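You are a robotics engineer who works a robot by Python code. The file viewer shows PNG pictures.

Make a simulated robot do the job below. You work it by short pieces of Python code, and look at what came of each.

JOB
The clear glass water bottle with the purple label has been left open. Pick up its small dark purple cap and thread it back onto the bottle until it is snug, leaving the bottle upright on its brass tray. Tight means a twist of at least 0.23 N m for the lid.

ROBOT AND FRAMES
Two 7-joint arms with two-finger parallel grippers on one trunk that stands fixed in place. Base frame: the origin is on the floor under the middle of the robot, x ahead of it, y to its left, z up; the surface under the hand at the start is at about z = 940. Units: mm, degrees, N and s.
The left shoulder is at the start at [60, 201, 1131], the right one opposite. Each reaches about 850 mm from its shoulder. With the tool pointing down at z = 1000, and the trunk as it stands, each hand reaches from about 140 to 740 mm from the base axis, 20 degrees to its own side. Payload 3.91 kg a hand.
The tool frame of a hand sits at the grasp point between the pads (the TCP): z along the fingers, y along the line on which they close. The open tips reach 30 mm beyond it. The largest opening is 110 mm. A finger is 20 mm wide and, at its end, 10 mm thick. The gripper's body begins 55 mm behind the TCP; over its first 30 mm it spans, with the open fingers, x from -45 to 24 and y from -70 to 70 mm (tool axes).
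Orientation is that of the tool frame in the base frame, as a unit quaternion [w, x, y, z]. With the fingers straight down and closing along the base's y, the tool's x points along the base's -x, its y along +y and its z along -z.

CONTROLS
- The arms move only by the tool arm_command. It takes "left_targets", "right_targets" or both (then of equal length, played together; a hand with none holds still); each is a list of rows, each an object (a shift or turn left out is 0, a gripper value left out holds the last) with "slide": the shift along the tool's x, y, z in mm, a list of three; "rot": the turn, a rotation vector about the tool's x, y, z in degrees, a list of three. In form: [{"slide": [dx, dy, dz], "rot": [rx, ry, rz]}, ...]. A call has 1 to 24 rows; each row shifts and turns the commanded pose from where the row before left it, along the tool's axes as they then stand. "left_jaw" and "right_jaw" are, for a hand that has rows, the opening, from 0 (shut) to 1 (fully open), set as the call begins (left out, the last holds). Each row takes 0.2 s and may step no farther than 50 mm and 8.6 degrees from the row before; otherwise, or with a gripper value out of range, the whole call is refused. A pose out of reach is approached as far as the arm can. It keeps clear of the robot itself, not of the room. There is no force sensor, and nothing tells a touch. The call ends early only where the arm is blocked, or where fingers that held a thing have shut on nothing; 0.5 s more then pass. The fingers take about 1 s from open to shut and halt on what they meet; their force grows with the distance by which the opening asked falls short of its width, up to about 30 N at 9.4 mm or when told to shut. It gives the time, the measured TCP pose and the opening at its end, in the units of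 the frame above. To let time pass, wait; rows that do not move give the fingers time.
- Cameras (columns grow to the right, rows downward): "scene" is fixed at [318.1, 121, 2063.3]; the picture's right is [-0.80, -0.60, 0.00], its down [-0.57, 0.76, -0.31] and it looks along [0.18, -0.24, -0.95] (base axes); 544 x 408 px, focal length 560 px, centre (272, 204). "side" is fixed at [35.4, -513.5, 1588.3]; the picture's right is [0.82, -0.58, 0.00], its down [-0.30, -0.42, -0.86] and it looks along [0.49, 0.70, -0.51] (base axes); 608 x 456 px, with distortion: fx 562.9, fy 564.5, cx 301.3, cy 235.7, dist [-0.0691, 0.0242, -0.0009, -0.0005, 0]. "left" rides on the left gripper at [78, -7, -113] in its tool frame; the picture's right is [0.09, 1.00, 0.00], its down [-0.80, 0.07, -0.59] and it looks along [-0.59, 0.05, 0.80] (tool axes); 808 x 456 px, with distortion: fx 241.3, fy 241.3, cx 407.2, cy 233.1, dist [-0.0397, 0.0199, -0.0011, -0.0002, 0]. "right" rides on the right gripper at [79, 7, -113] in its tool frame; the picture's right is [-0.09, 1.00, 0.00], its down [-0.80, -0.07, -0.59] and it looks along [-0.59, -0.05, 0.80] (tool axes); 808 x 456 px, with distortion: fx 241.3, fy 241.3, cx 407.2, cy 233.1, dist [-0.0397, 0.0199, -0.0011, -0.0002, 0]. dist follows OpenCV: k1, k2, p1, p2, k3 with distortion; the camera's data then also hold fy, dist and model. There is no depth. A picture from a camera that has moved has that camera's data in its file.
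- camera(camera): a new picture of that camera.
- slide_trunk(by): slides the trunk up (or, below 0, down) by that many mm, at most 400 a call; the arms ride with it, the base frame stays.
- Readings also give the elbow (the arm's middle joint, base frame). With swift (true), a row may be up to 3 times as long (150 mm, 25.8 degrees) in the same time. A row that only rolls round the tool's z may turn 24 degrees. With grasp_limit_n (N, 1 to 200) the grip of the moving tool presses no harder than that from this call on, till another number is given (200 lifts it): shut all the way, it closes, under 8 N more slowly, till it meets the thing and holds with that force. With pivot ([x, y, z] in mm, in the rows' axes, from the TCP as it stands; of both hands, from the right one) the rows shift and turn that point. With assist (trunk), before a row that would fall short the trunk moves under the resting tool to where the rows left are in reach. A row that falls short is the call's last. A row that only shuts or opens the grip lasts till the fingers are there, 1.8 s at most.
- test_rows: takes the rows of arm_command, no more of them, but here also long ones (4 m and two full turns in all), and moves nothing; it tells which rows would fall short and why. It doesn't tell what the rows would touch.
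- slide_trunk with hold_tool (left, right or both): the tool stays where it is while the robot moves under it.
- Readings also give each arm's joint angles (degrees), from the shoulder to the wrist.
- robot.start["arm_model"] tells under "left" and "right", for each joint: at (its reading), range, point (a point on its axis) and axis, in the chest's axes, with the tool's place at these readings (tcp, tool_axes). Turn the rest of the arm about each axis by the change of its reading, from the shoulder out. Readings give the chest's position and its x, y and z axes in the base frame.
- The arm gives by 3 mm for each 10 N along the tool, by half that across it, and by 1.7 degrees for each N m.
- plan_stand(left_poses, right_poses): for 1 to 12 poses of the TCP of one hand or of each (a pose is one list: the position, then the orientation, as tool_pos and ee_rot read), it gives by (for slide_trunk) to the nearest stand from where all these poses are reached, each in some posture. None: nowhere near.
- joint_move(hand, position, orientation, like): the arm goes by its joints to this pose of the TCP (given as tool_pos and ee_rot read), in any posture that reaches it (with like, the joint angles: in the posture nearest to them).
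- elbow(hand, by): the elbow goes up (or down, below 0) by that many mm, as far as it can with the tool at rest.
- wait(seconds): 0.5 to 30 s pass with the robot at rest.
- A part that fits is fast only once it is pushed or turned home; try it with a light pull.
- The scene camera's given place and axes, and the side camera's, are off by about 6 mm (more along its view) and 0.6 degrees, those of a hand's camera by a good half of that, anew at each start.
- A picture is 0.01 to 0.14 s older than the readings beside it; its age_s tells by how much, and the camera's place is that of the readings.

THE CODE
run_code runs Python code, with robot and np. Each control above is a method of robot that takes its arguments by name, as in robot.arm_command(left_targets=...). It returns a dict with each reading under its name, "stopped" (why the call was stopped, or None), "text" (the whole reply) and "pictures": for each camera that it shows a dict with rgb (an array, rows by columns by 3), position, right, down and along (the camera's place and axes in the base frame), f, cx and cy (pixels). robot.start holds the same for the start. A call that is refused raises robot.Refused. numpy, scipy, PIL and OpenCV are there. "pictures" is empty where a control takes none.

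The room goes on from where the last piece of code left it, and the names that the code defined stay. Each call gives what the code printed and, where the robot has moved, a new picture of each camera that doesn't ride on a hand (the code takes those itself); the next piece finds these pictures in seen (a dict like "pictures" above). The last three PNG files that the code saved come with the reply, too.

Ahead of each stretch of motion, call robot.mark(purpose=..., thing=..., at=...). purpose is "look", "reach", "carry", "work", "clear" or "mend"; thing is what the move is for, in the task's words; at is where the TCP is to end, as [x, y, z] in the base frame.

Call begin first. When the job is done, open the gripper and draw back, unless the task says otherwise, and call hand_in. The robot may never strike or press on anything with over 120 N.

Request:
begin()

```text
The code runs in /workdir/runs/start0.
t: 0.0
left_tool_pos: [285.9, 371.3, 1367.9]
left_ee_rot: [0.001, 0.0, 1.0, 0.0]
left_finger_gap: 110.1
left_joint angles: [41.7, -10.9, 29.0, 72.5, -15.4, 111.8, -19.3]
left_elbow: [9.3, 275.4, 1454.9]
right_tool_pos: [319.6, -200.0, 1369.3]
right_ee_rot: [-0.001, 0.0, 1.0, -0.001]
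right_finger_gap: 110.0
right_joint angles: [-16.5, -0.4, 13.9, 76.1, -18.7, 113.7, 24.3]
right_elbow: [59.1, -316.9, 1447.7]
trunk travel left (down, up): [-575.0, 15.0]
chest position: [0.6, -0.1, 1130.7]
chest axes: [[1.0, -0.0002, -0.0008], [0.0002, 1.0, -0.0002], [0.0008, 0.0002, 1.0]]
at 0 s; pictures: scene, side
```

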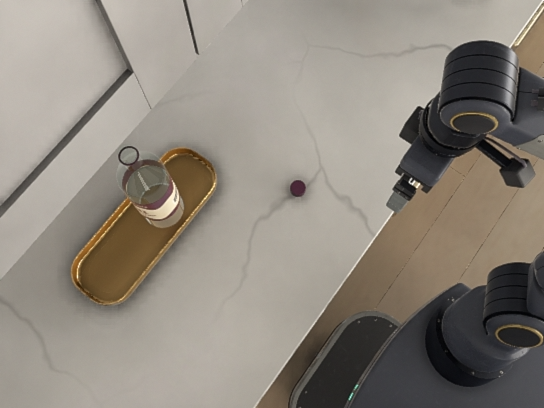

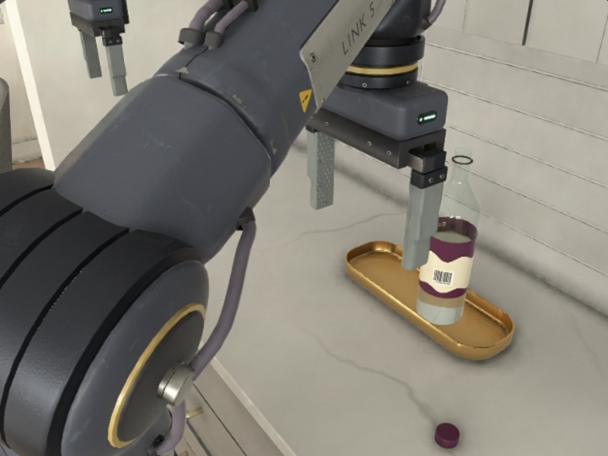

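```python
import numpy as np, cv2
from PIL import Image
s=robot.start
print(s.keys())
for k,v in s.items():
    if k not in('pictures','text'): print(k,v)
for n,p in s['pictures'].items():
    print(n,{k:v for k,v in p.items() if k!='rgb'})
def crop(p,x0,y0,x1,y1,k,name):
    im=Image.fromarray(p['rgb']).crop((x0,y0,x1,y1)).resize(((x1-x0)*k,(y1-y0)*k),Image.BICUBIC); im.save(name)
P=s['pictures']
crop(P['scene'],60,130,320,320,4,'a.png')
crop(P['side'],330,120,540,456,3,'b.png')
r=robot.camera(camera='right'); l=robot.camera(camera='left')
pr=r['pictures']['right']; pl=l['pictures']['left']
print({k:v for k,v in pr.items() if k!='rgb'})
Image.fromarray(np.vstack([pl['rgb'],pr['rgb']])).save('c.png')
```

```text
dict_keys(['stopped', 'text', 't', 'left_tool_pos', 'left_ee_rot', 'left_finger_gap', 'left_joint angles', 'left_elbow', 'right_tool_pos', 'right_ee_rot', 'right_finger_gap', 'right_joint angles', 'right_elbow', 'trunk travel left (down, up)', 'chest position', 'chest axes', 'pictures', 'arm_model'])
stopped None
t 0.0
left_tool_pos [285.9, 371.3, 1367.9]
left_ee_rot [0.001, 0.0, 1.0, 0.0]
left_finger_gap 110.1
left_joint angles [41.7, -10.9, 29.0, 72.5, -15.4, 111.8, -19.3]
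left_elbow [9.3, 275.4, 1454.9]
right_tool_pos [319.6, -200.0, 1369.3]
right_ee_rot [-0.001, 0.0, 1.0, -0.001]
right_finger_gap 110.0
right_joint angles [-16.5, -0.4, 13.9, 76.1, -18.7, 113.7, 24.3]
right_elbow [59.1, -316.9, 1447.7]
trunk travel left (down, up) [-575.0, 15.0]
chest position [0.6, -0.1, 1130.7]
chest axes [[1.0, -0.0002, -0.0008], [0.0002, 1.0, -0.0002], [0.0008, 0.0002, 1.0]]
arm_model {'left': {'at': [41.73, -10.93, 29.04, 72.46, -15.36, 111.78, -19.32], 'range': [[-129.0, 129.0], [-84.0, 118.0], [-147.0, 147.0], [2.0, 152.0], [-164.0, 164.0], [-115.0, 115.0], [-172.0, 172.0]], 'point': [[59.2, 146.0, -150.9], [59.1, 201.2, 0.3], [44.7, 223.3, 98.2], [11.0, 274.9, 326.7], [98.5, 305.5, 363.8], [284.3, 370.7, 442.7], [284.4, 370.7, 372.7]], 'axis': [[-0.0007, 0.3427, 0.9394], [-0.6654, 0.7011, -0.2563], [0.1423, -0.2179, -0.9656], [-0.226, 0.9425, -0.246], [-0.876, -0.3071, -0.3719], [-0.3308, 0.9437, -0.0001], [-0.0008, -0.0002, 1.0]], 'slides': [False, False, False, False, False, False, False], 'tcp': [284.5, 370.7, 237.7], 'tool_axes': [[-1.0, 0.0, -0.0008], [0.0, 1.0, 0.0002], [0.0008, 0.0002, -1.0]]}, 'right': {'at': [-16.54, -0.45, 13.88, 76.06, -18.68, 113.68, 24.28], 'range': [[-129.0, 129.0], [-84.0, 118.0], [-147.0, 147.0], [2.0, 152.0], [-164.0, 164.0], [-115.0, 115.0], [-172.0, 172.0]], 'point': [[59.2, -146.4, -150.9], [59.1, -201.6, 0.2], [58.3, -236.6, 95.4], [56.4, -318.3, 317.5], [139.7, -280.7, 357.6], [316.8, -201.0, 443.0], [316.9, -200.9, 373.0]], 'axis': [[0.0007, 0.3431, -0.9393], [-0.2849, 0.9005, 0.3287], [-0.0082, -0.3451, 0.9385], [-0.5065, 0.8107, 0.2937], [0.8348, 0.3758, 0.4023], [-0.4108, 0.9117, 0.0006], [0.0004, 0.0008, -1.0]], 'slides': [False, False, False, False, False, False, False], 'tcp': [316.9, -200.8, 238.0], 'tool_axes':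 [[-1.0, 0.0006, -0.0004], [0.0006, 1.0, 0.0008], [0.0004, 0.0008, -1.0]]}}
scene {'position': array([ 318.1,  121. , 2063.3]), 'right': array([-0.7982, -0.6024,  0.    ]), 'down': array([-0.5735,  0.7599, -0.3061]), 'along': array([ 0.1844, -0.2443, -0.952 ]), 'f': 560.5, 'cx': 272.0, 'cy': 204.0, 'age_s': 0.038}
right {'position': array([ 239.3, -194. , 1480.1]), 'right': array([0.0879, 0.9962, 0.0011]), 'down': array([ 0.8017, -0.0714,  0.5935]), 'along': array([ 0.5913, -0.0513, -0.8049]), 'f': 241.3, 'cx': 407.2, 'cy': 233.1, 'fy': 241.3, 'dist': array([-0.0397,  0.0199, -0.0011, -0.0002,  0.    ]), 'model': 'radial', 'age_s': 0.041}
left {'position': array([ 207.6,  363. , 1481.1]), 'right': array([-0.0874,  0.9961,  0.001 ]), 'down': array([0.801 , 0.0697, 0.5946]), 'along': array([ 0.5923,  0.0528, -0.804 ]), 'f': 241.3, 'cx': 407.2, 'cy': 233.1, 'fy': 241.3, 'dist': array([-0.0397,  0.0199, -0.0011, -0.0002,  0.    ]), 'model': 'radial', 'age_s': 0.03}
side {'position': array([  35.4, -513.5, 1588.3]), 'right': array([ 0.8168, -0.577 ,  0.    ]), 'down': array([-0.297 , -0.4204, -0.8574]), 'along': array([ 0.4947,  0.7003, -0.5147]), 'f': 562.9, 'cx': 301.3, 'cy': 235.7, 'fy': 564.5, 'dist': array([-0.0691,  0.0242, -0.0009, -0.0005,  0.    ]), 'model': 'radial', 'age_s': 0.028}
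{'position': array([ 239.3, -194. , 1480.1]), 'right': array([0.0879, 0.9962, 0.0011]), 'down': array([ 0.8017, -0.0714,  0.5935]), 'along': array([ 0.5913, -0.0513, -0.8049]), 'f': 241.3, 'cx': 407.2, 'cy': 233.1, 'fy': 241.3, 'dist': array([-0.0397,  0.0199, -0.0011, -0.0002,  0.    ]), 'model': 'radial', 'age_s': 0.041}
at 0 s; pictures: a.png, b.png, c.png
```

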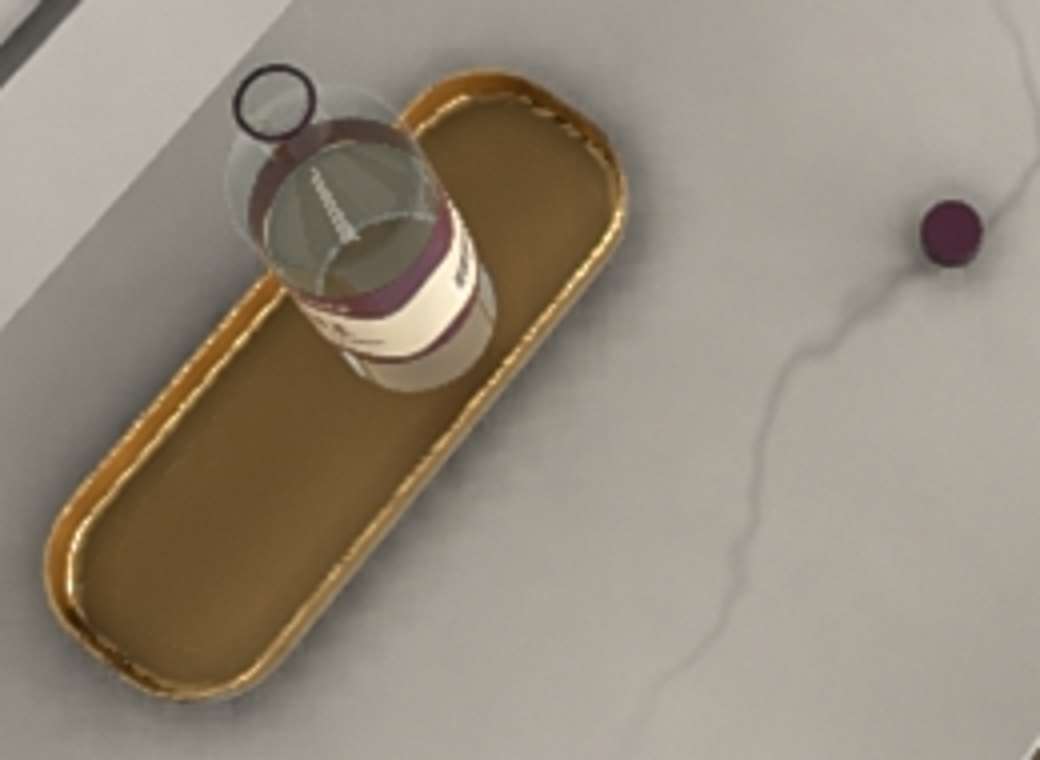

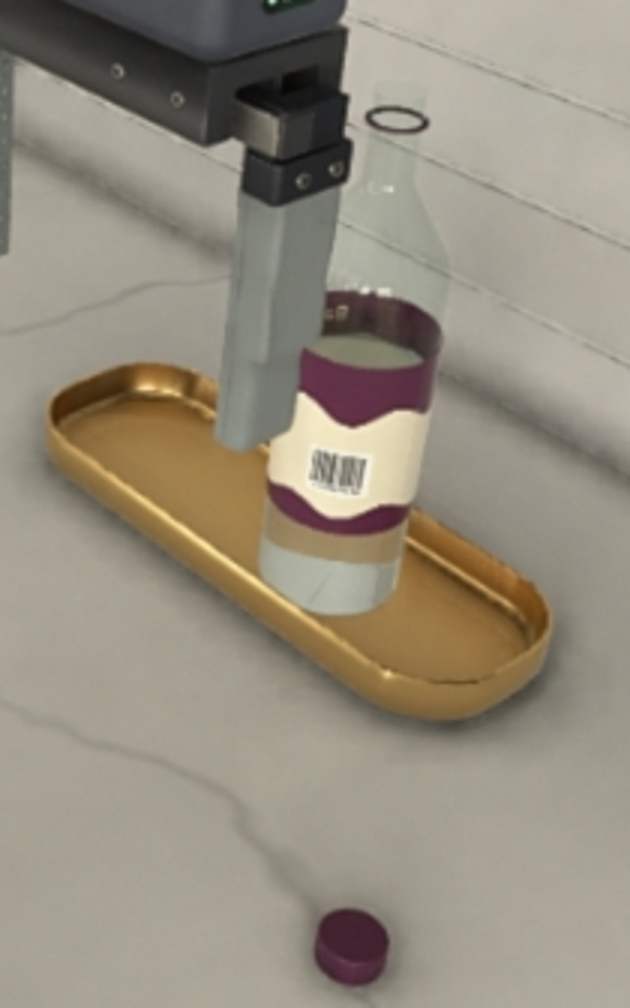

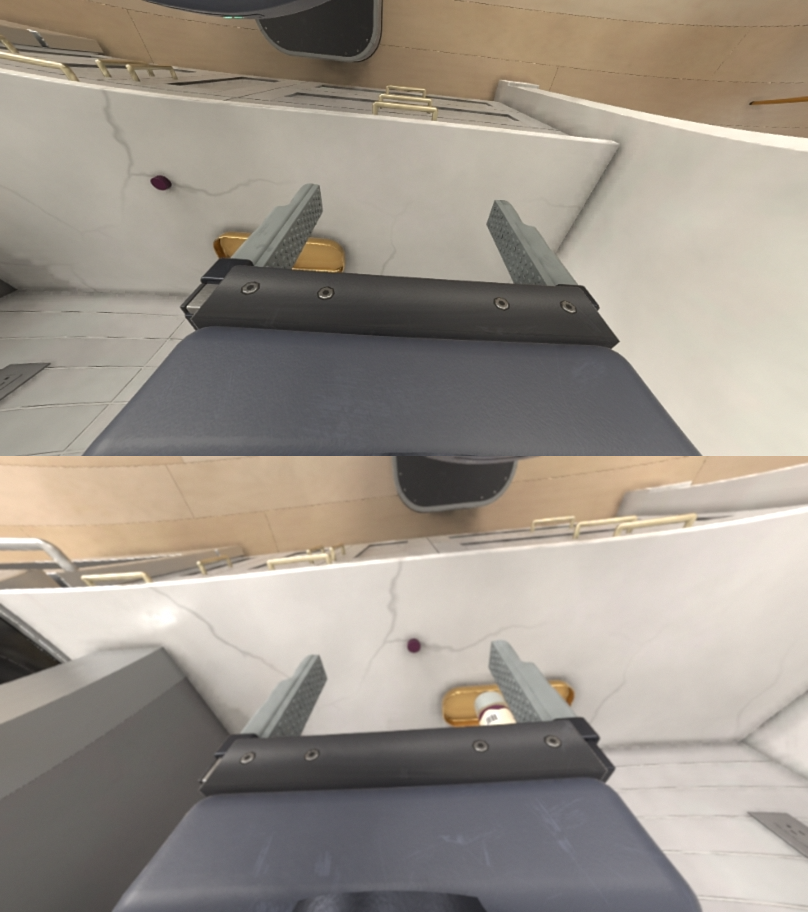

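```python
from scipy.spatial.transform import Rotation as Rot
from scipy.optimize import least_squares
def KD(p):
    K=np.array([[p['f'],0,p['cx']],[0,p.get('fy',p['f']),p['cy']],[0,0,1.]])
    return K,np.array(p.get('dist',np.zeros(5)),float)
def ray(p,u,v):
    K,D=KD(p)
    x,y=cv2.undistortPointsIter(np.array([[[u,v]]],float),K,D,None,None,(3,50,1e-9))[0,0]
    d=p['right']*x+p['down']*y+p['along']
    return np.array(p['position'],float),d/np.linalg.norm(d)
def proj(p,X):
    X=np.atleast_2d(X)-p['position']
    c=np.c_[X@p['right'],X@p['down'],X@p['along']]
    K,D=KD(p)
    return cv2.projectPoints(c.reshape(-1,1,3),np.zeros(3),np.zeros(3),K,D)[0].reshape(-1,2)
def onz(p,u,v,z):
    o,d=ray(p,u,v); return o+d*(z-o[2])/d[2]
def tri(obs):
    A=np.zeros((3,3));b=np.zeros(3)
    R=[ray(*o) for o in obs]
    for o,d in R:
        M=np.eye(3)-np.outer(d,d);A+=M;b+=M@o
    X=np.linalg.solve(A,b)
    return X,[np.linalg.norm(np.cross(X-o,d)) for o,d in R]
np.set_printoptions(precision=2,suppress=True)
sc,sd=P['scene'],P['side']
c_sc=(60+952/4-.5,130+231/4-.5); c_sd=(330+352/3-.5,120+936/3-.5)
print('cap top',tri([(sc,*c_sc),(sd,*c_sd)]))
print('cap all',tri([(sc,*c_sc),(sd,*c_sd),(pr,413.5,646-456),(pl,160.5,183)]))
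ring=[(sc,60+275/4-.5,130+102/4-.5),(sd,330+397/3-.5,120+119/3-.5)]
print('ring',tri(ring))
print('bottle base',tri([(sc,60+419/4,130+320/4),(sd,330+329/3,120+572/3)]))
crop(sd,440,135,490,200,14,'a.png')
crop(sc,105,135,160,200,14,'b.png')
crop(sd,425,415,470,456,16,'c.png')
```

```text
cap top (array([ 501.65, -213.95,  971.3 ]), [np.float64(9.378487868489522), np.float64(9.378487868489456)])
cap all (array([ 502.88, -208.16,  957.38]), [np.float64(17.43819054165554), np.float64(4.512887471205656), np.float64(8.367750229102027), np.float64(6.420923729639879)])
ring (array([ 697.75,  -11.65, 1251.24]), [np.float64(6.6667163605066255), np.float64(6.666716360506527)])
bottle base (array([695.57, -15.4 , 961.27]), [np.float64(5.038122528594275), np.float64(5.038122528594306)])
at 0 s; pictures: a.png, b.png, c.png
```

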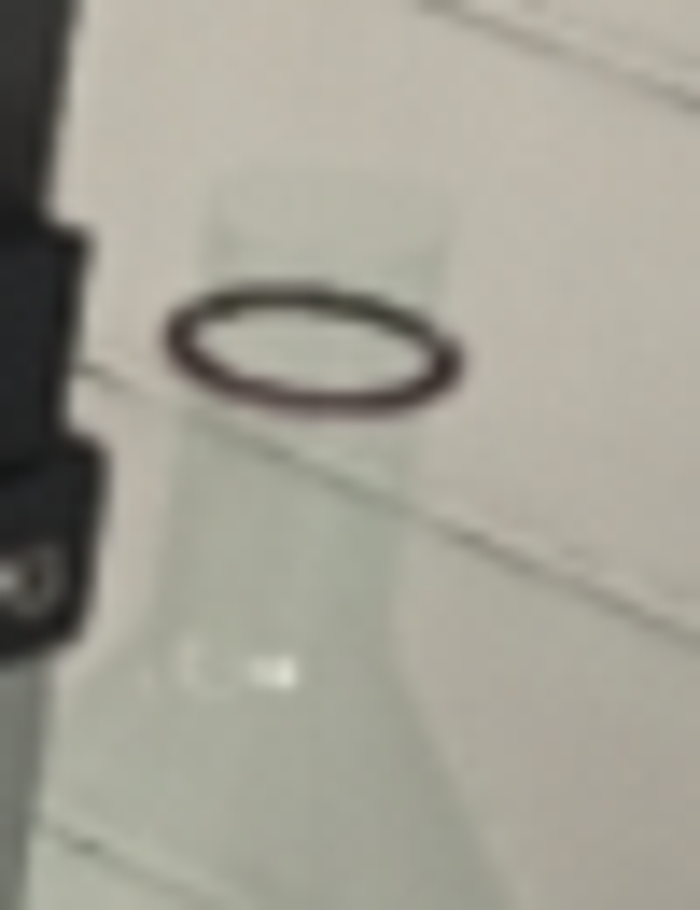

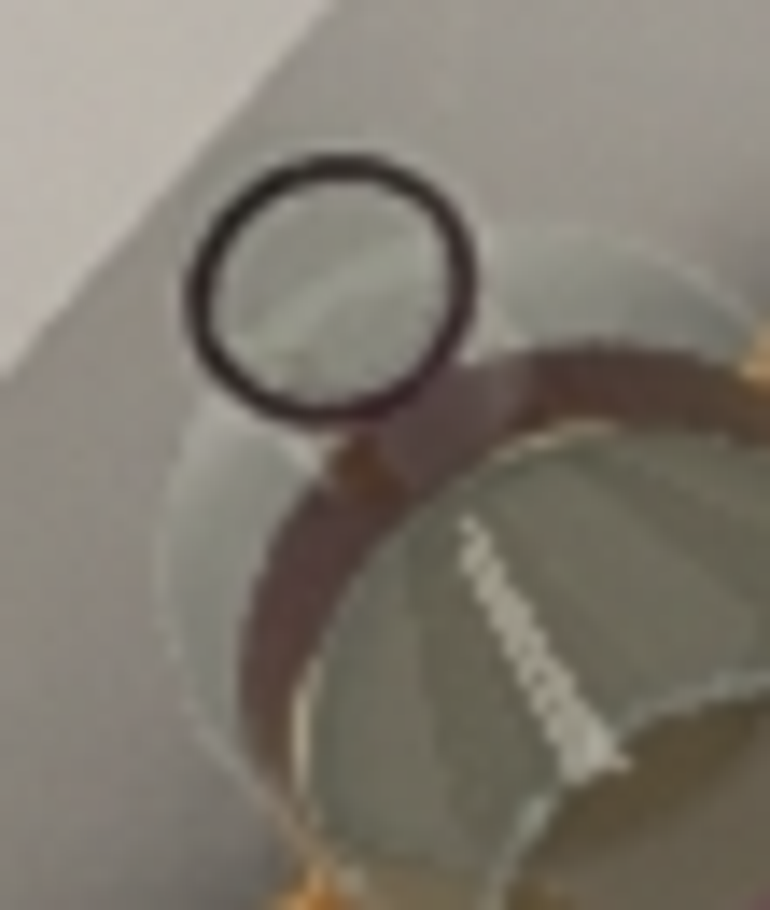

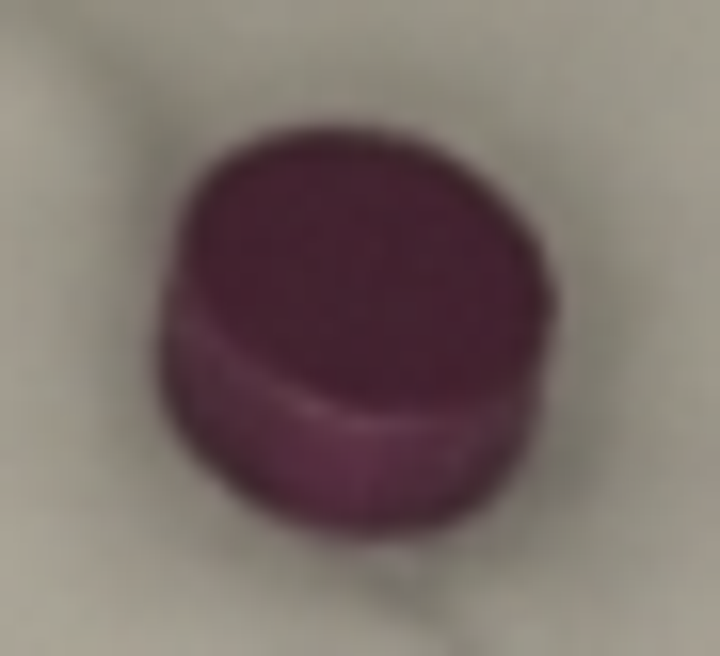

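```python
def Rq(q): return Rot.from_quat([q[1],q[2],q[3],q[0]]).as_matrix()
def qR(R):
    q=Rot.from_matrix(R).as_quat(); return [q[3],q[0],q[1],q[2]]
R0=np.diag([-1.,1,-1])
def Rht(h,t): # heading, tilt from straight down
    return Rot.from_euler('z',h,degrees=True).as_matrix()@Rot.from_euler('y',-t,degrees=True).as_matrix()@R0
print(Rht(0,45))
def pose(p,R): return [float(x) for x in list(p)+qR(R)]
top=np.array([697,-10,1250.])
print(robot.plan_stand(right_poses=[pose(top+[0,0,22],R0)])['text'])
for t in (35,45,55,65):
    out=[]
    for h in (90,80,70,60,50,16,-20,-30,-40,-50,-60):
        R=Rht(h,t); p=top-R@[3,0,22]
        r=robot.plan_stand(right_poses=[pose(p,R)])
        out.append((h,r.get('by')))
    print(t,out)
print(r)
crop(pr,230,180,350,300,7,'a.png');crop(pr,470,170,590,290,7,'b.png')
crop(sc,380,90,544,220,6,'c.png')
```

```text
[[-0.71  0.    0.71]
 [ 0.    1.    0.  ]
 [-0.71  0.   -0.71]]
by: None
35 [(90, None), (80, None), (70, None), (60, None), (50, None), (16, None), (-20, None), (-30, None), (-40, None), (-50, None), (-60, None)]
45 [(90, None), (80, None), (70, None), (60, None), (50, 0.0), (16, 0.0), (-20, 0.0), (-30, None), (-40, None), (-50, None), (-60, None)]
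55 [(90, None), (80, None), (70, None), (60, 0.0), (50, 0.0), (16, 0.0), (-20, 0.0), (-30, 0.0), (-40, None), (-50, None), (-60, None)]
65 [(90, None), (80, None), (70, 0.0), (60, 0.0), (50, 0.0), (16, 0.0), (-20, 0.0), (-30, 0.0), (-40, None), (-50, None), (-60, None)]
{'stopped': None, 'text': 'by: None', 'by': None, 'pictures': {}}
at 0 s; pictures: scene, side, a.png, b.png, c.png
```

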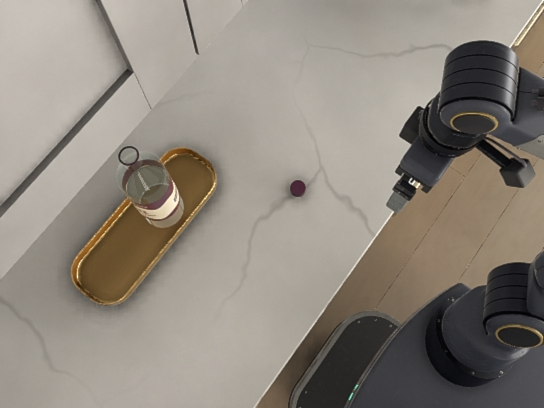

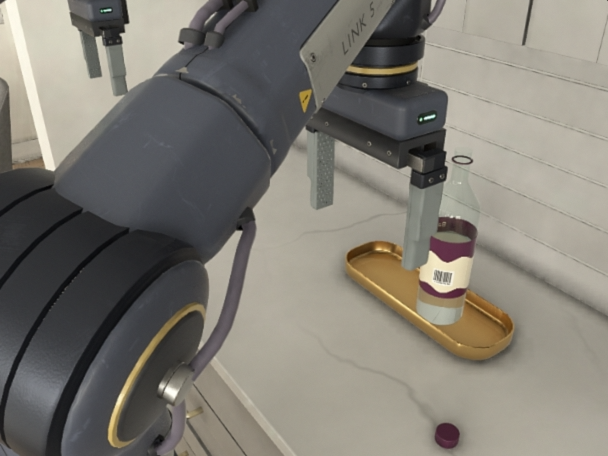

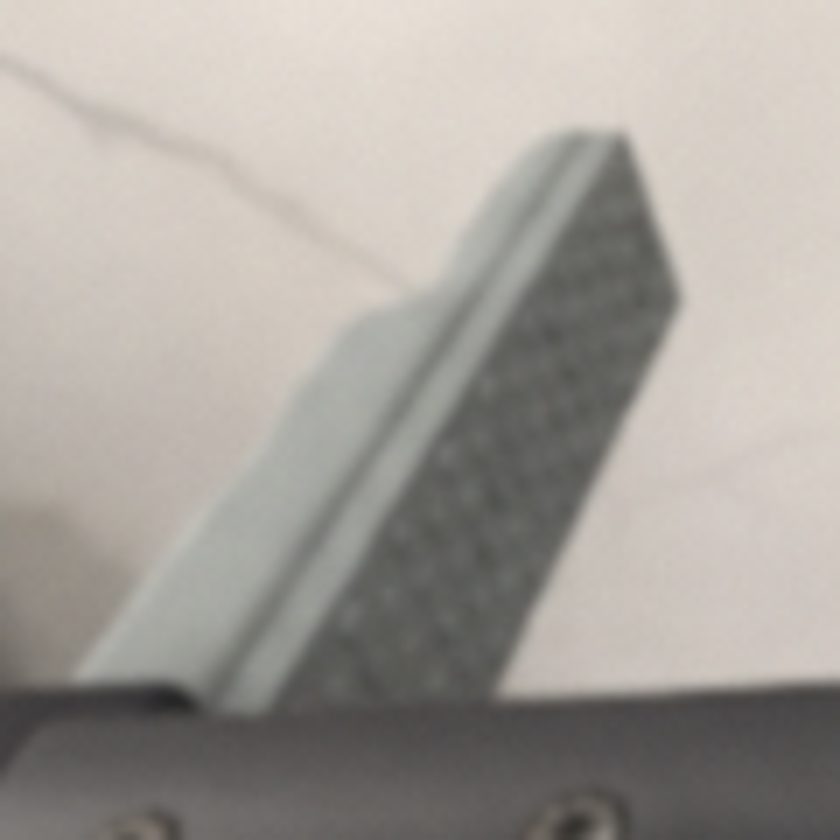

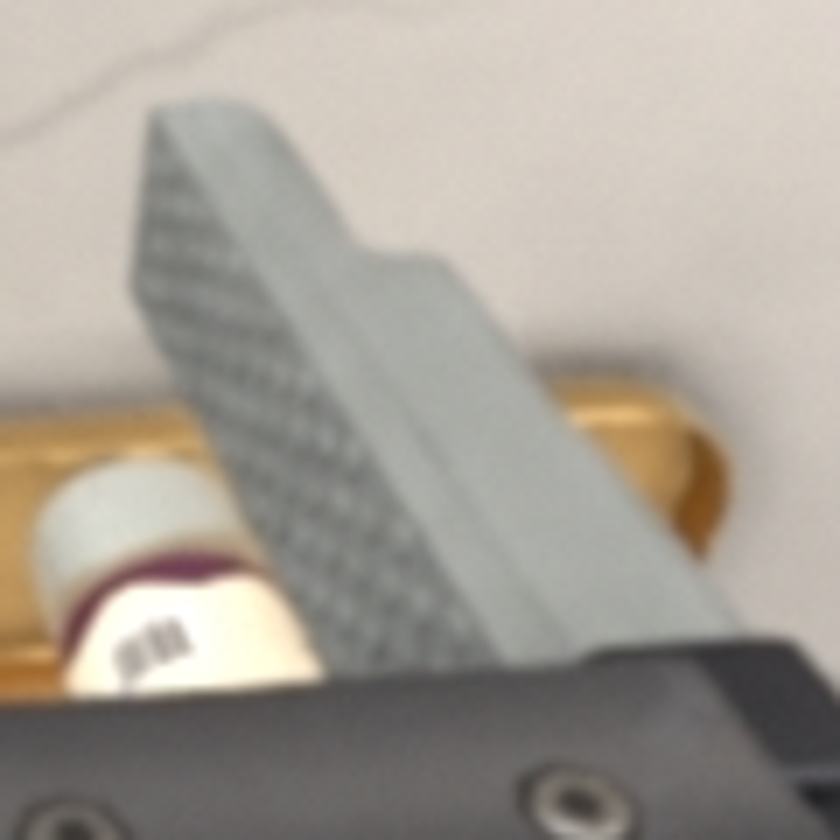

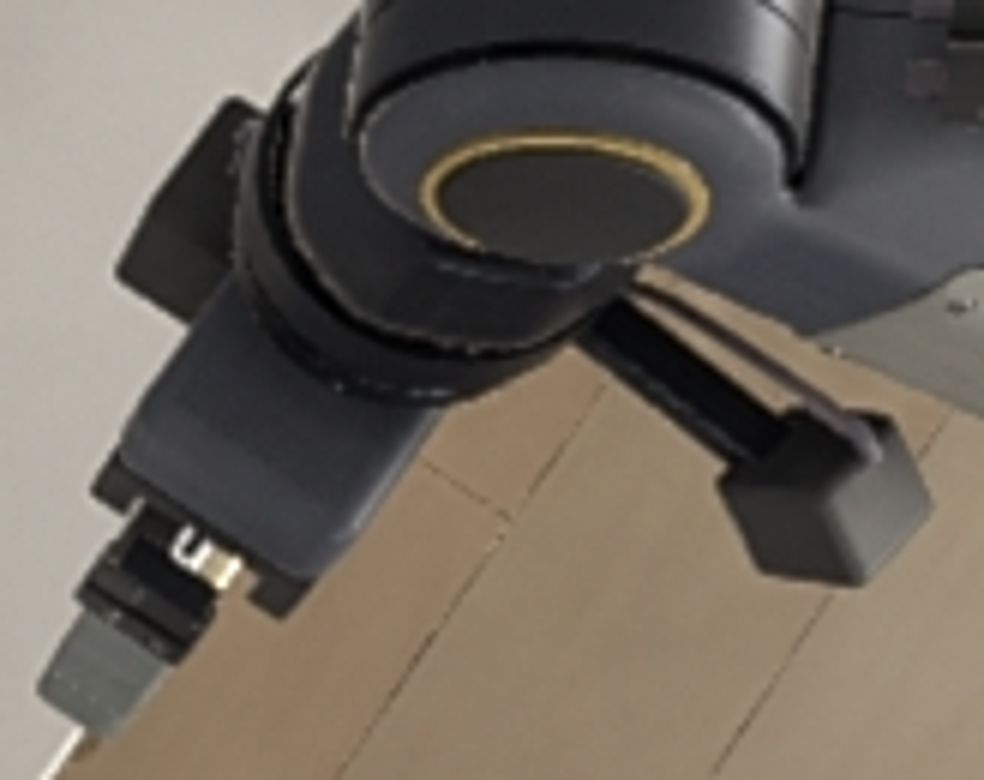

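```python
def camtool(p,r,hand):
    R=Rq(r[hand+'_ee_rot']);t=np.array(r[hand+'_tool_pos'])
    q=dict(p); q['position']=R.T@(p['position']-t)
    for k in('right','down','along'): q[k]=R.T@p[k]
    return q
r0=robot.camera(camera='right'); l0=robot.camera(camera='left')
print(r0.keys()); print(r0['text'])
CR=camtool(pr,s,'right');CL=camtool(pl,s,'left')
for C in(CR,CL):
    print(C['position'],C['right'],C['down'],C['along'])
    print(proj(C,np.array([[10,-55,30],[-10,-55,30],[10,55,30],[-10,55,30.]])))
print([(230+626/7-.5,180+130/7-.5),(230+684/7-.5,180+300/7-.5),(470+153/7-.5,170+105/7-.5),(470+128/7-.5,170+287/7-.5)])
def avg(cam,n=8):
    ps=[robot.camera(camera=cam)['pictures'][cam] for i in range(n)]
    p=dict(ps[-1]); p['f32']=np.mean([q['rgb'].astype(np.float32) for q in ps],0); p['rgb']=p['f32'].round().astype(np.uint8)
    p['noise']=float(np.std(ps[0]['rgb'].astype(float)-ps[-1]['rgb']))
    return p
pr=avg('right');pl=avg('left');print(pr['noise'],pl['noise'])
crop(pl,230,170,350,290,7,'a.png');crop(pl,470,180,590,300,7,'b.png')
def rows_for(p0,Ra,poses):
    rows=[];p=np.array(p0,float);R=Ra
    for p1,R1 in poses:
        rows.append({'slide':[float(x) for x in R.T@(p1-p)],'rot':[float(x) for x in Rot.from_matrix(R.T@R1).as_rotvec(degrees=True)]})
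        p=np.array(p1,float);R=R1
    return rows
capP=np.array([503,-208,948.]);G=np.array([3,0,22.])
def at(c,h,t,g=G):
    R=Rht(h,t);return (np.array(c)-R@g,R)
for t in (50,55):
  for h in (55,60,65,70):
    ps=[at(capP+[0,0,70],h,t),at(capP,h,t),at(capP+[60,60,250],h,t),at(top+[0,0,30],h,t),at(top,h,t)]+[at(top,x,t) for x in np.arange(h-8,-70,-8)]
    r=robot.test_rows(right_targets=rows_for(s['right_tool_pos'],Rq(s['right_ee_rot']),ps))
    print(t,h,r['text'])
```

```text
dict_keys(['stopped', 'text', 'taken', 'pictures'])
taken
[  80.52    5.78 -110.65] [-0.09  1.   -0.  ] [-0.8  -0.07 -0.59] [-0.59 -0.05  0.8 ]
[[323.83 198.36]
 [332.05 223.43]
 [493.39 184.58]
 [489.84 211.44]]
[  78.07   -8.3  -113.36] [ 0.09  1.   -0.  ] [-0.8   0.07 -0.59] [-0.59  0.05  0.81]
[[324.72 180.32]
 [327.98 207.41]
 [493.14 193.83]
 [484.85 219.08]]
[(318.92857142857144, 198.07142857142858), (327.2142857142857, 222.35714285714286), (491.35714285714283, 184.5), (487.7857142857143, 210.5)]
1.1651603093717393 5.999755842515579
50 55 right hand would fall short: row 18, 19, 20 (row 18: joint 4 at its end (1 is at the shoulder); short by 3.0 mm and 7.0 degrees; no clear posture reaches the last pose from here; with assist the robot looks for a place from which the rows are in reach)
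50 60 right hand would fall short: row 19, 20, 21 (row 19: joint 4 at its end (1 is at the shoulder); short by 5.0 mm and 9.0 degrees; no clear posture reaches the last pose from here; with assist the robot looks for a place from which the rows are in reach)
50 65 right hand would fall short: row 19, 20, 21 (row 19: joint 4 at its end (1 is at the shoulder); short by 3.0 mm and 4.0 degrees; no clear posture reaches the last pose from here; with assist the robot looks for a place from which the rows are in reach)
50 70 right hand would fall short: row 20, 21, 22 (row 20: joint 4 at its end (1 is at the shoulder); short by 3.0 mm and 8.0 degrees; no clear posture reaches the last pose from here; with assist the robot looks for a place from which the rows are in reach)
55 55 right hand would fall short: row 18, 19, 20 (row 18: joint 4 at its end (1 is at the shoulder); short by 2.0 mm and 4.0 degrees; no clear posture reaches the last pose from here; with assist the robot looks for a place from which the rows are in reach)
55 60 right hand would fall short: row 19, 20, 21 (row 19: joint 4 at its end (1 is at the shoulder); short by 3.0 mm and 7.0 degrees; no clear posture reaches the last pose from here; with assist the robot looks for a place from which the rows are in reach)
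55 65 right hand would fall short: row 20, 21 (row 20: joint 4 at its end (1 is at the shoulder); short by 4.0 mm and 9.0 degrees; no clear posture reaches the last pose from here; it does with the tool turned by [8.0, -15.0, 25.0] degrees about the base axes; with assist the robot looks for a place from which the rows are in reach)
55 70 right hand would fall short: row 20, 21, 22 (row 20: joint 4 at its end (1 is at the shoulder); short by 3.0 mm and 4.0 degrees; no clear posture reaches the last pose from here; with assist the robot looks for a place from which the rows are in reach)
at 0 s; pictures: scene, side, a.png, b.png
```

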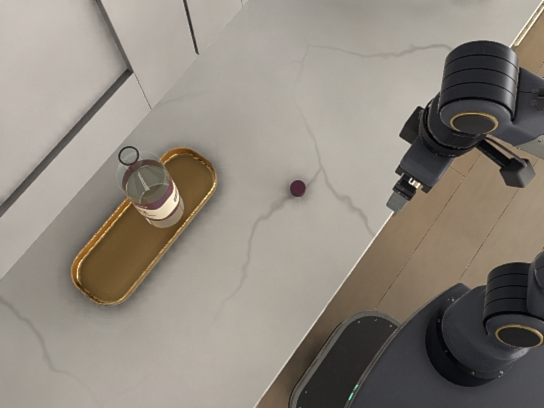

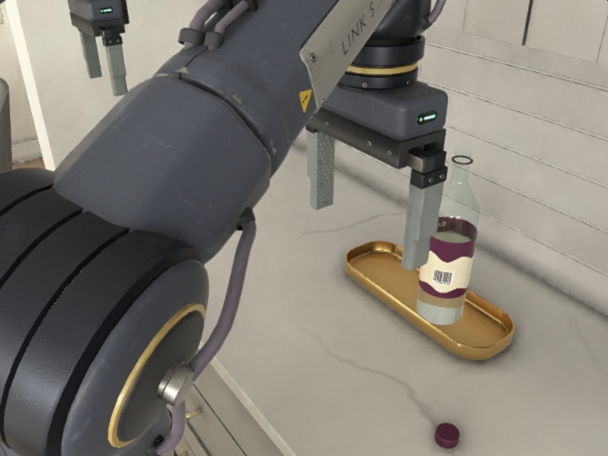

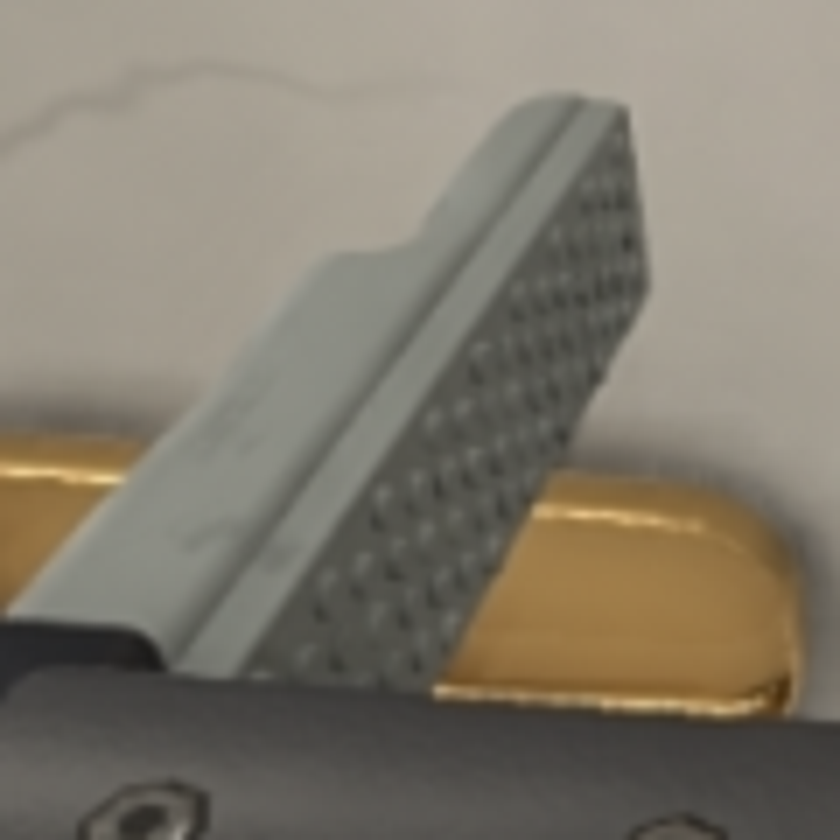

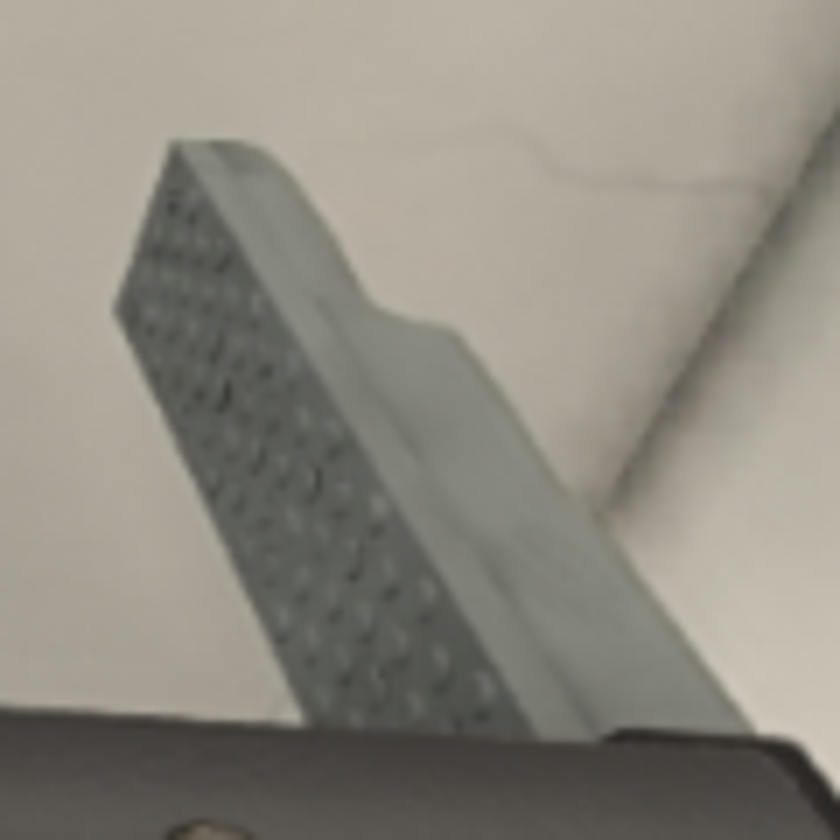

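```python
from scipy.spatial.transform import Slerp
print('cap hands',tri([(pr,413.5,646-456),(pl,160.5,183)]))
print('wall',onz(pl,100,291,940),onz(pr,680,744-456,940),'left wall',onz(pl,590,195,940), 'right block', onz(pr,163,648-456,940))
print('edge',onz(pr,400,560-456,940))
def ease(n,a=0.3):
    t=np.linspace(0,1,2001); v=np.minimum(1,np.minimum(t,1-t)/a); v=np.sin(v*np.pi/2)
    sN=np.cumsum(v); sN=(sN-sN[0])/(sN[-1]-sN[0])
    return np.interp(np.arange(1,n+1)/n,t,sN)
def bez(pts,u):
    pts=[np.array(p,float) for p in pts]
    while len(pts)>1: pts=[(1-u)*a+u*b for a,b in zip(pts,pts[1:])]
    return pts[0]
def path(A,B,n,via=()):
    sl=Slerp([0,1],Rot.from_matrix([A[1],B[1]]))
    return [(bez([A[0],*via,B[0]],u),sl(min(u,1)).as_matrix()) for u in ease(n)]
cmd={h:(np.array(s[h+'_tool_pos']),R0.copy()) for h in('left','right')}
LOG=[]
def mk(left=None,right=None):
    kw={}
    if left: kw['left_targets']=rows_for(*cmd['left'],left)
    if right: kw['right_targets']=rows_for(*cmd['right'],right)
    return kw
def chk(**k):
    kw=mk(**k)
    for n,v in kw.items(): print(n,len(v),max(np.linalg.norm(r['slide']) for r in v),max(np.linalg.norm(r['rot']) for r in v))
    print(robot.test_rows(**kw)['text'])
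def report(r):
    print('t',r['t'],'stopped',r['stopped'],'chest',r.get('chest position'))
    for h in('left','right'):
        e=np.array(r[h+'_tool_pos'])-cmd[h][0]
        er=Rot.from_matrix(Rq(r[h+'_ee_rot'])@cmd[h][1].T).as_rotvec(degrees=True)
        print(' ',h,r[h+'_tool_pos'],'err',e,er,'gap',r[h+'_finger_gap'],r[h+'_joint angles'],r[h+'_elbow'])
def go(left=None,right=None,quiet=False,**k):
    global last
    r=robot.arm_command(**mk(left,right),**k)
    if left: cmd['left']=left[-1]
    if right: cmd['right']=right[-1]
    last=r; LOG.append((dict(cmd),{a:b for a,b in r.items() if a!='pictures'}))
    if not quiet or r['stopped']: report(r)
    return r
bot=np.array([695,-8,1075.])
HL,TL=-55,75; HR,TR=62,50
def hd(h): return np.array([np.cos(np.radians(h)),np.sin(np.radians(h)),0])
preL=at(bot-130*hd(HL)+[0,0,85],HL,TL,np.array([0,0,5.]))
preR=at(capP-25*hd(HR)+[0,0,65],HR,TR)
pL=path(cmd['left'],preL,16);pR=path(cmd['right'],preR,16)
chk(left=pL,right=pR)
```

```text
cap hands (array([ 498.33, -201.19,  956.  ]), [np.float64(0.036367666366722284), np.float64(0.03636766636654734)])
wall [ 945.56 -629.19  940.  ] [953.34 682.09 940.  ] left wall [446.64 850.52 940.  ] right block [ 454.82 -828.02  940.  ]
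edge [ 314.3  -214.51  940.  ]
left_targets 16 37.91538214127483 7.237208798764669
right_targets 16 30.38116031224174 6.238439816797372
every row is in reach
at 0 s; pictures: scene, side
```

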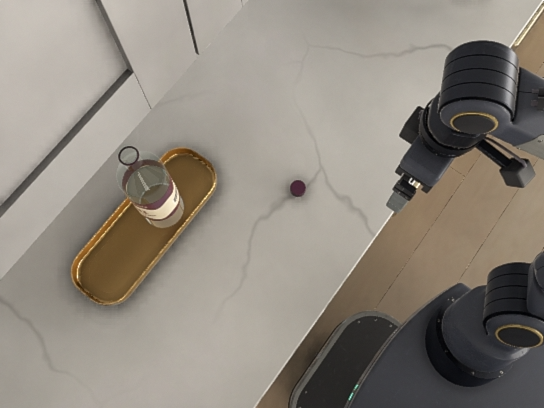

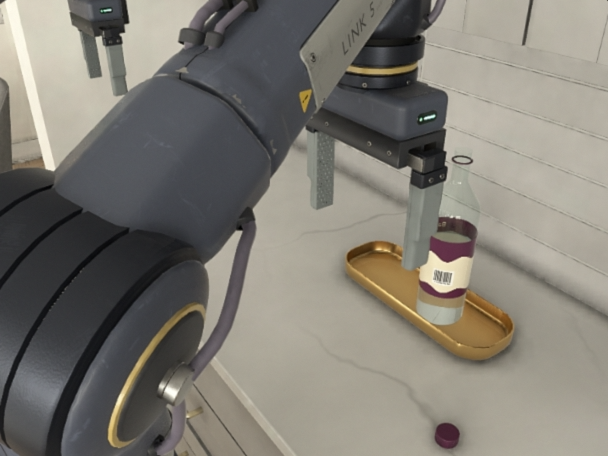

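```python
sc0=avg('scene');sd0=avg('side');pr0=pr;pl0=pl
capP=np.array([499,-202,948.]);bot=np.array([693,-4,1075.])
preL=at(bot-130*hd(HL)+[0,0,85],HL,TL,np.array([0,0,5.]))
preR=at(capP-25*hd(HR)+[0,0,65],HR,TR)
pL=path(cmd['left'],preL,16);pR=path(cmd['right'],preR,16)
robot.mark(purpose='reach',thing='small dark purple cap (right hand) and water bottle (left hand)',at=[float(x) for x in preR[0]])
r1=go(left=pL,right=pR,right_jaw=0.55,left_jaw=1.0)
print(r1['text'])
pr1=avg('right');pl1=avg('left')
for p,h in((pr1,'right'),(pl1,'left')): print(camtool(p,r1,h)['position'])
Image.fromarray(pr1['rgb'][::-1,::-1]).save('a.png');Image.fromarray(pl1['rgb'][::-1,::-1]).save('b.png')
```

```text
t 4.5 stopped None chest [2.0, 0.6, 1130.3]
  left [616.9, 105.0, 1162.5] err [ 1.24 -1.45  1.21] [-0.11 -0.03  0.16] gap 110.1 [37.6, 43.5, 50.9, 92.1, 38.4, 23.2, -101.7] [247.3, 418.8, 1313.9]
  right [479.0, -237.5, 1027.8] err [-1.26 -0.25 -1.64] [ 0.23  0.35 -0.18] gap 60.9 [18.8, 26.6, -6.9, 107.2, 50.1, 48.3, -125.6] [200.7, -349.0, 1398.6]
t: 4.5
left_tool_pos: [616.9, 105.0, 1162.5]
left_ee_rot: [0.541, 0.365, 0.704, -0.281]
left_finger_gap: 110.1
left_joint angles: [37.6, 43.5, 50.9, 92.1, 38.4, 23.2, -101.7]
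left_elbow: [247.3, 418.8, 1313.9]
right_tool_pos: [479.0, -237.5, 1027.8]
right_ee_rot: [0.361, -0.464, 0.778, 0.22]
right_finger_gap: 60.9
right_joint angles: [18.8, 26.6, -6.9, 107.2, 50.1, 48.3, -125.6]
right_elbow: [200.7, -349.0, 1398.6]
left joints allow a turn about the tool's z of: [150.0, -290.0]
right joints allow a turn about the tool's z of: [310.0, -50.0]
trunk travel left (down, up): [-575.0, 15.0]
chest position: [2.0, 0.6, 1130.3]
chest axes: [[1.0, 0.0, -0.002], [0.0, 1.0, 0.0001], [0.002, -0.0001, 1.0]]
[  79.23    6.89 -113.76]
[  79.5    -8.15 -113.28]
at 4 s; pictures: scene, side, a.png, b.png
```

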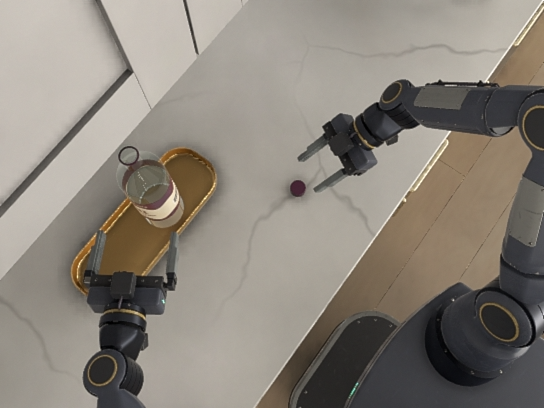

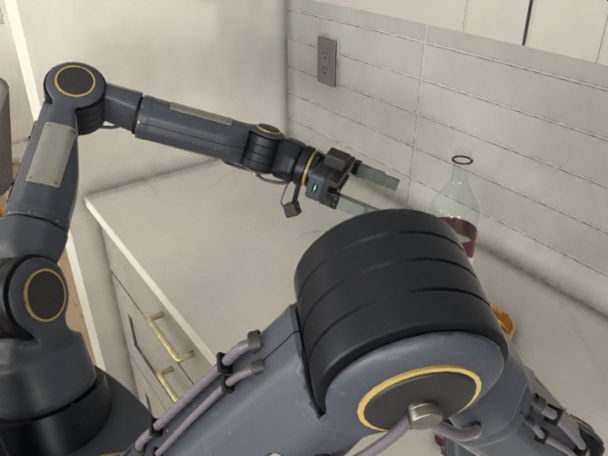

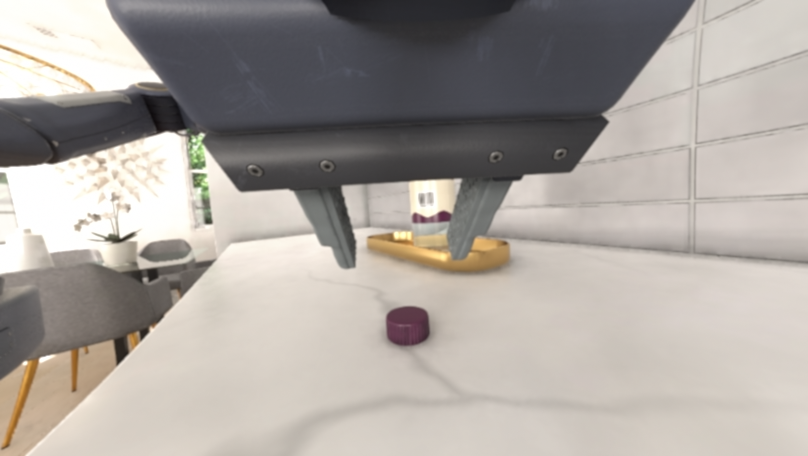

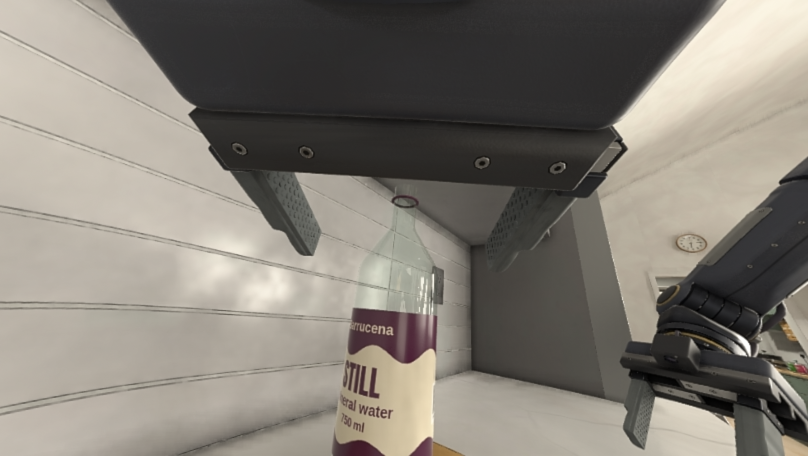

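```python
NOM={'right':np.array([79,7,-113.]),'left':np.array([78,-7,-113.])}
def camvs(p,c):
    return c[1].T@(p['position']-c[0]), np.array([c[1].T@p[k] for k in('right','down','along')])
np.set_printoptions(precision=4,suppress=True)
for h,a,b in(('right',pr0,pr1),('left',pl0,pl1)):
    c0=(np.array(s[h+'_tool_pos']),R0)
    for p,c in((a,c0),(b,cmd[h])):
        v,M=camvs(p,c);print(h,c[1]@(v-NOM[h]),M.ravel())
np.set_printoptions(precision=2,suppress=True)
sc1=avg('scene');sd1=avg('side')
crop(pr1,370,100,430,160,15,'a.png');crop(pr1,325,180,475,240,8,'b.png');crop(pl1,375,225,435,285,15,'c.png')
```

```text
right [-1.3 -1.  -2.2] [-0.0879  0.9962 -0.0011 -0.8017 -0.0714 -0.5935 -0.5913 -0.0513  0.8049]
right [-1.7971 -0.7681 -1.3569] [-0.0969  0.9953 -0.0018 -0.8003 -0.0791 -0.5943 -0.5917 -0.0561  0.8042]
left [-0.3 -1.3  0.2] [ 0.0874  0.9961 -0.001  -0.801   0.0697 -0.5946 -0.5923  0.0528  0.804 ]
left [-0.3459 -1.878  -0.3984] [ 0.0887  0.996  -0.0031 -0.8002  0.0693 -0.5956 -0.5931  0.0553  0.8033]
at 4 s; pictures: a.png, b.png, c.png
```

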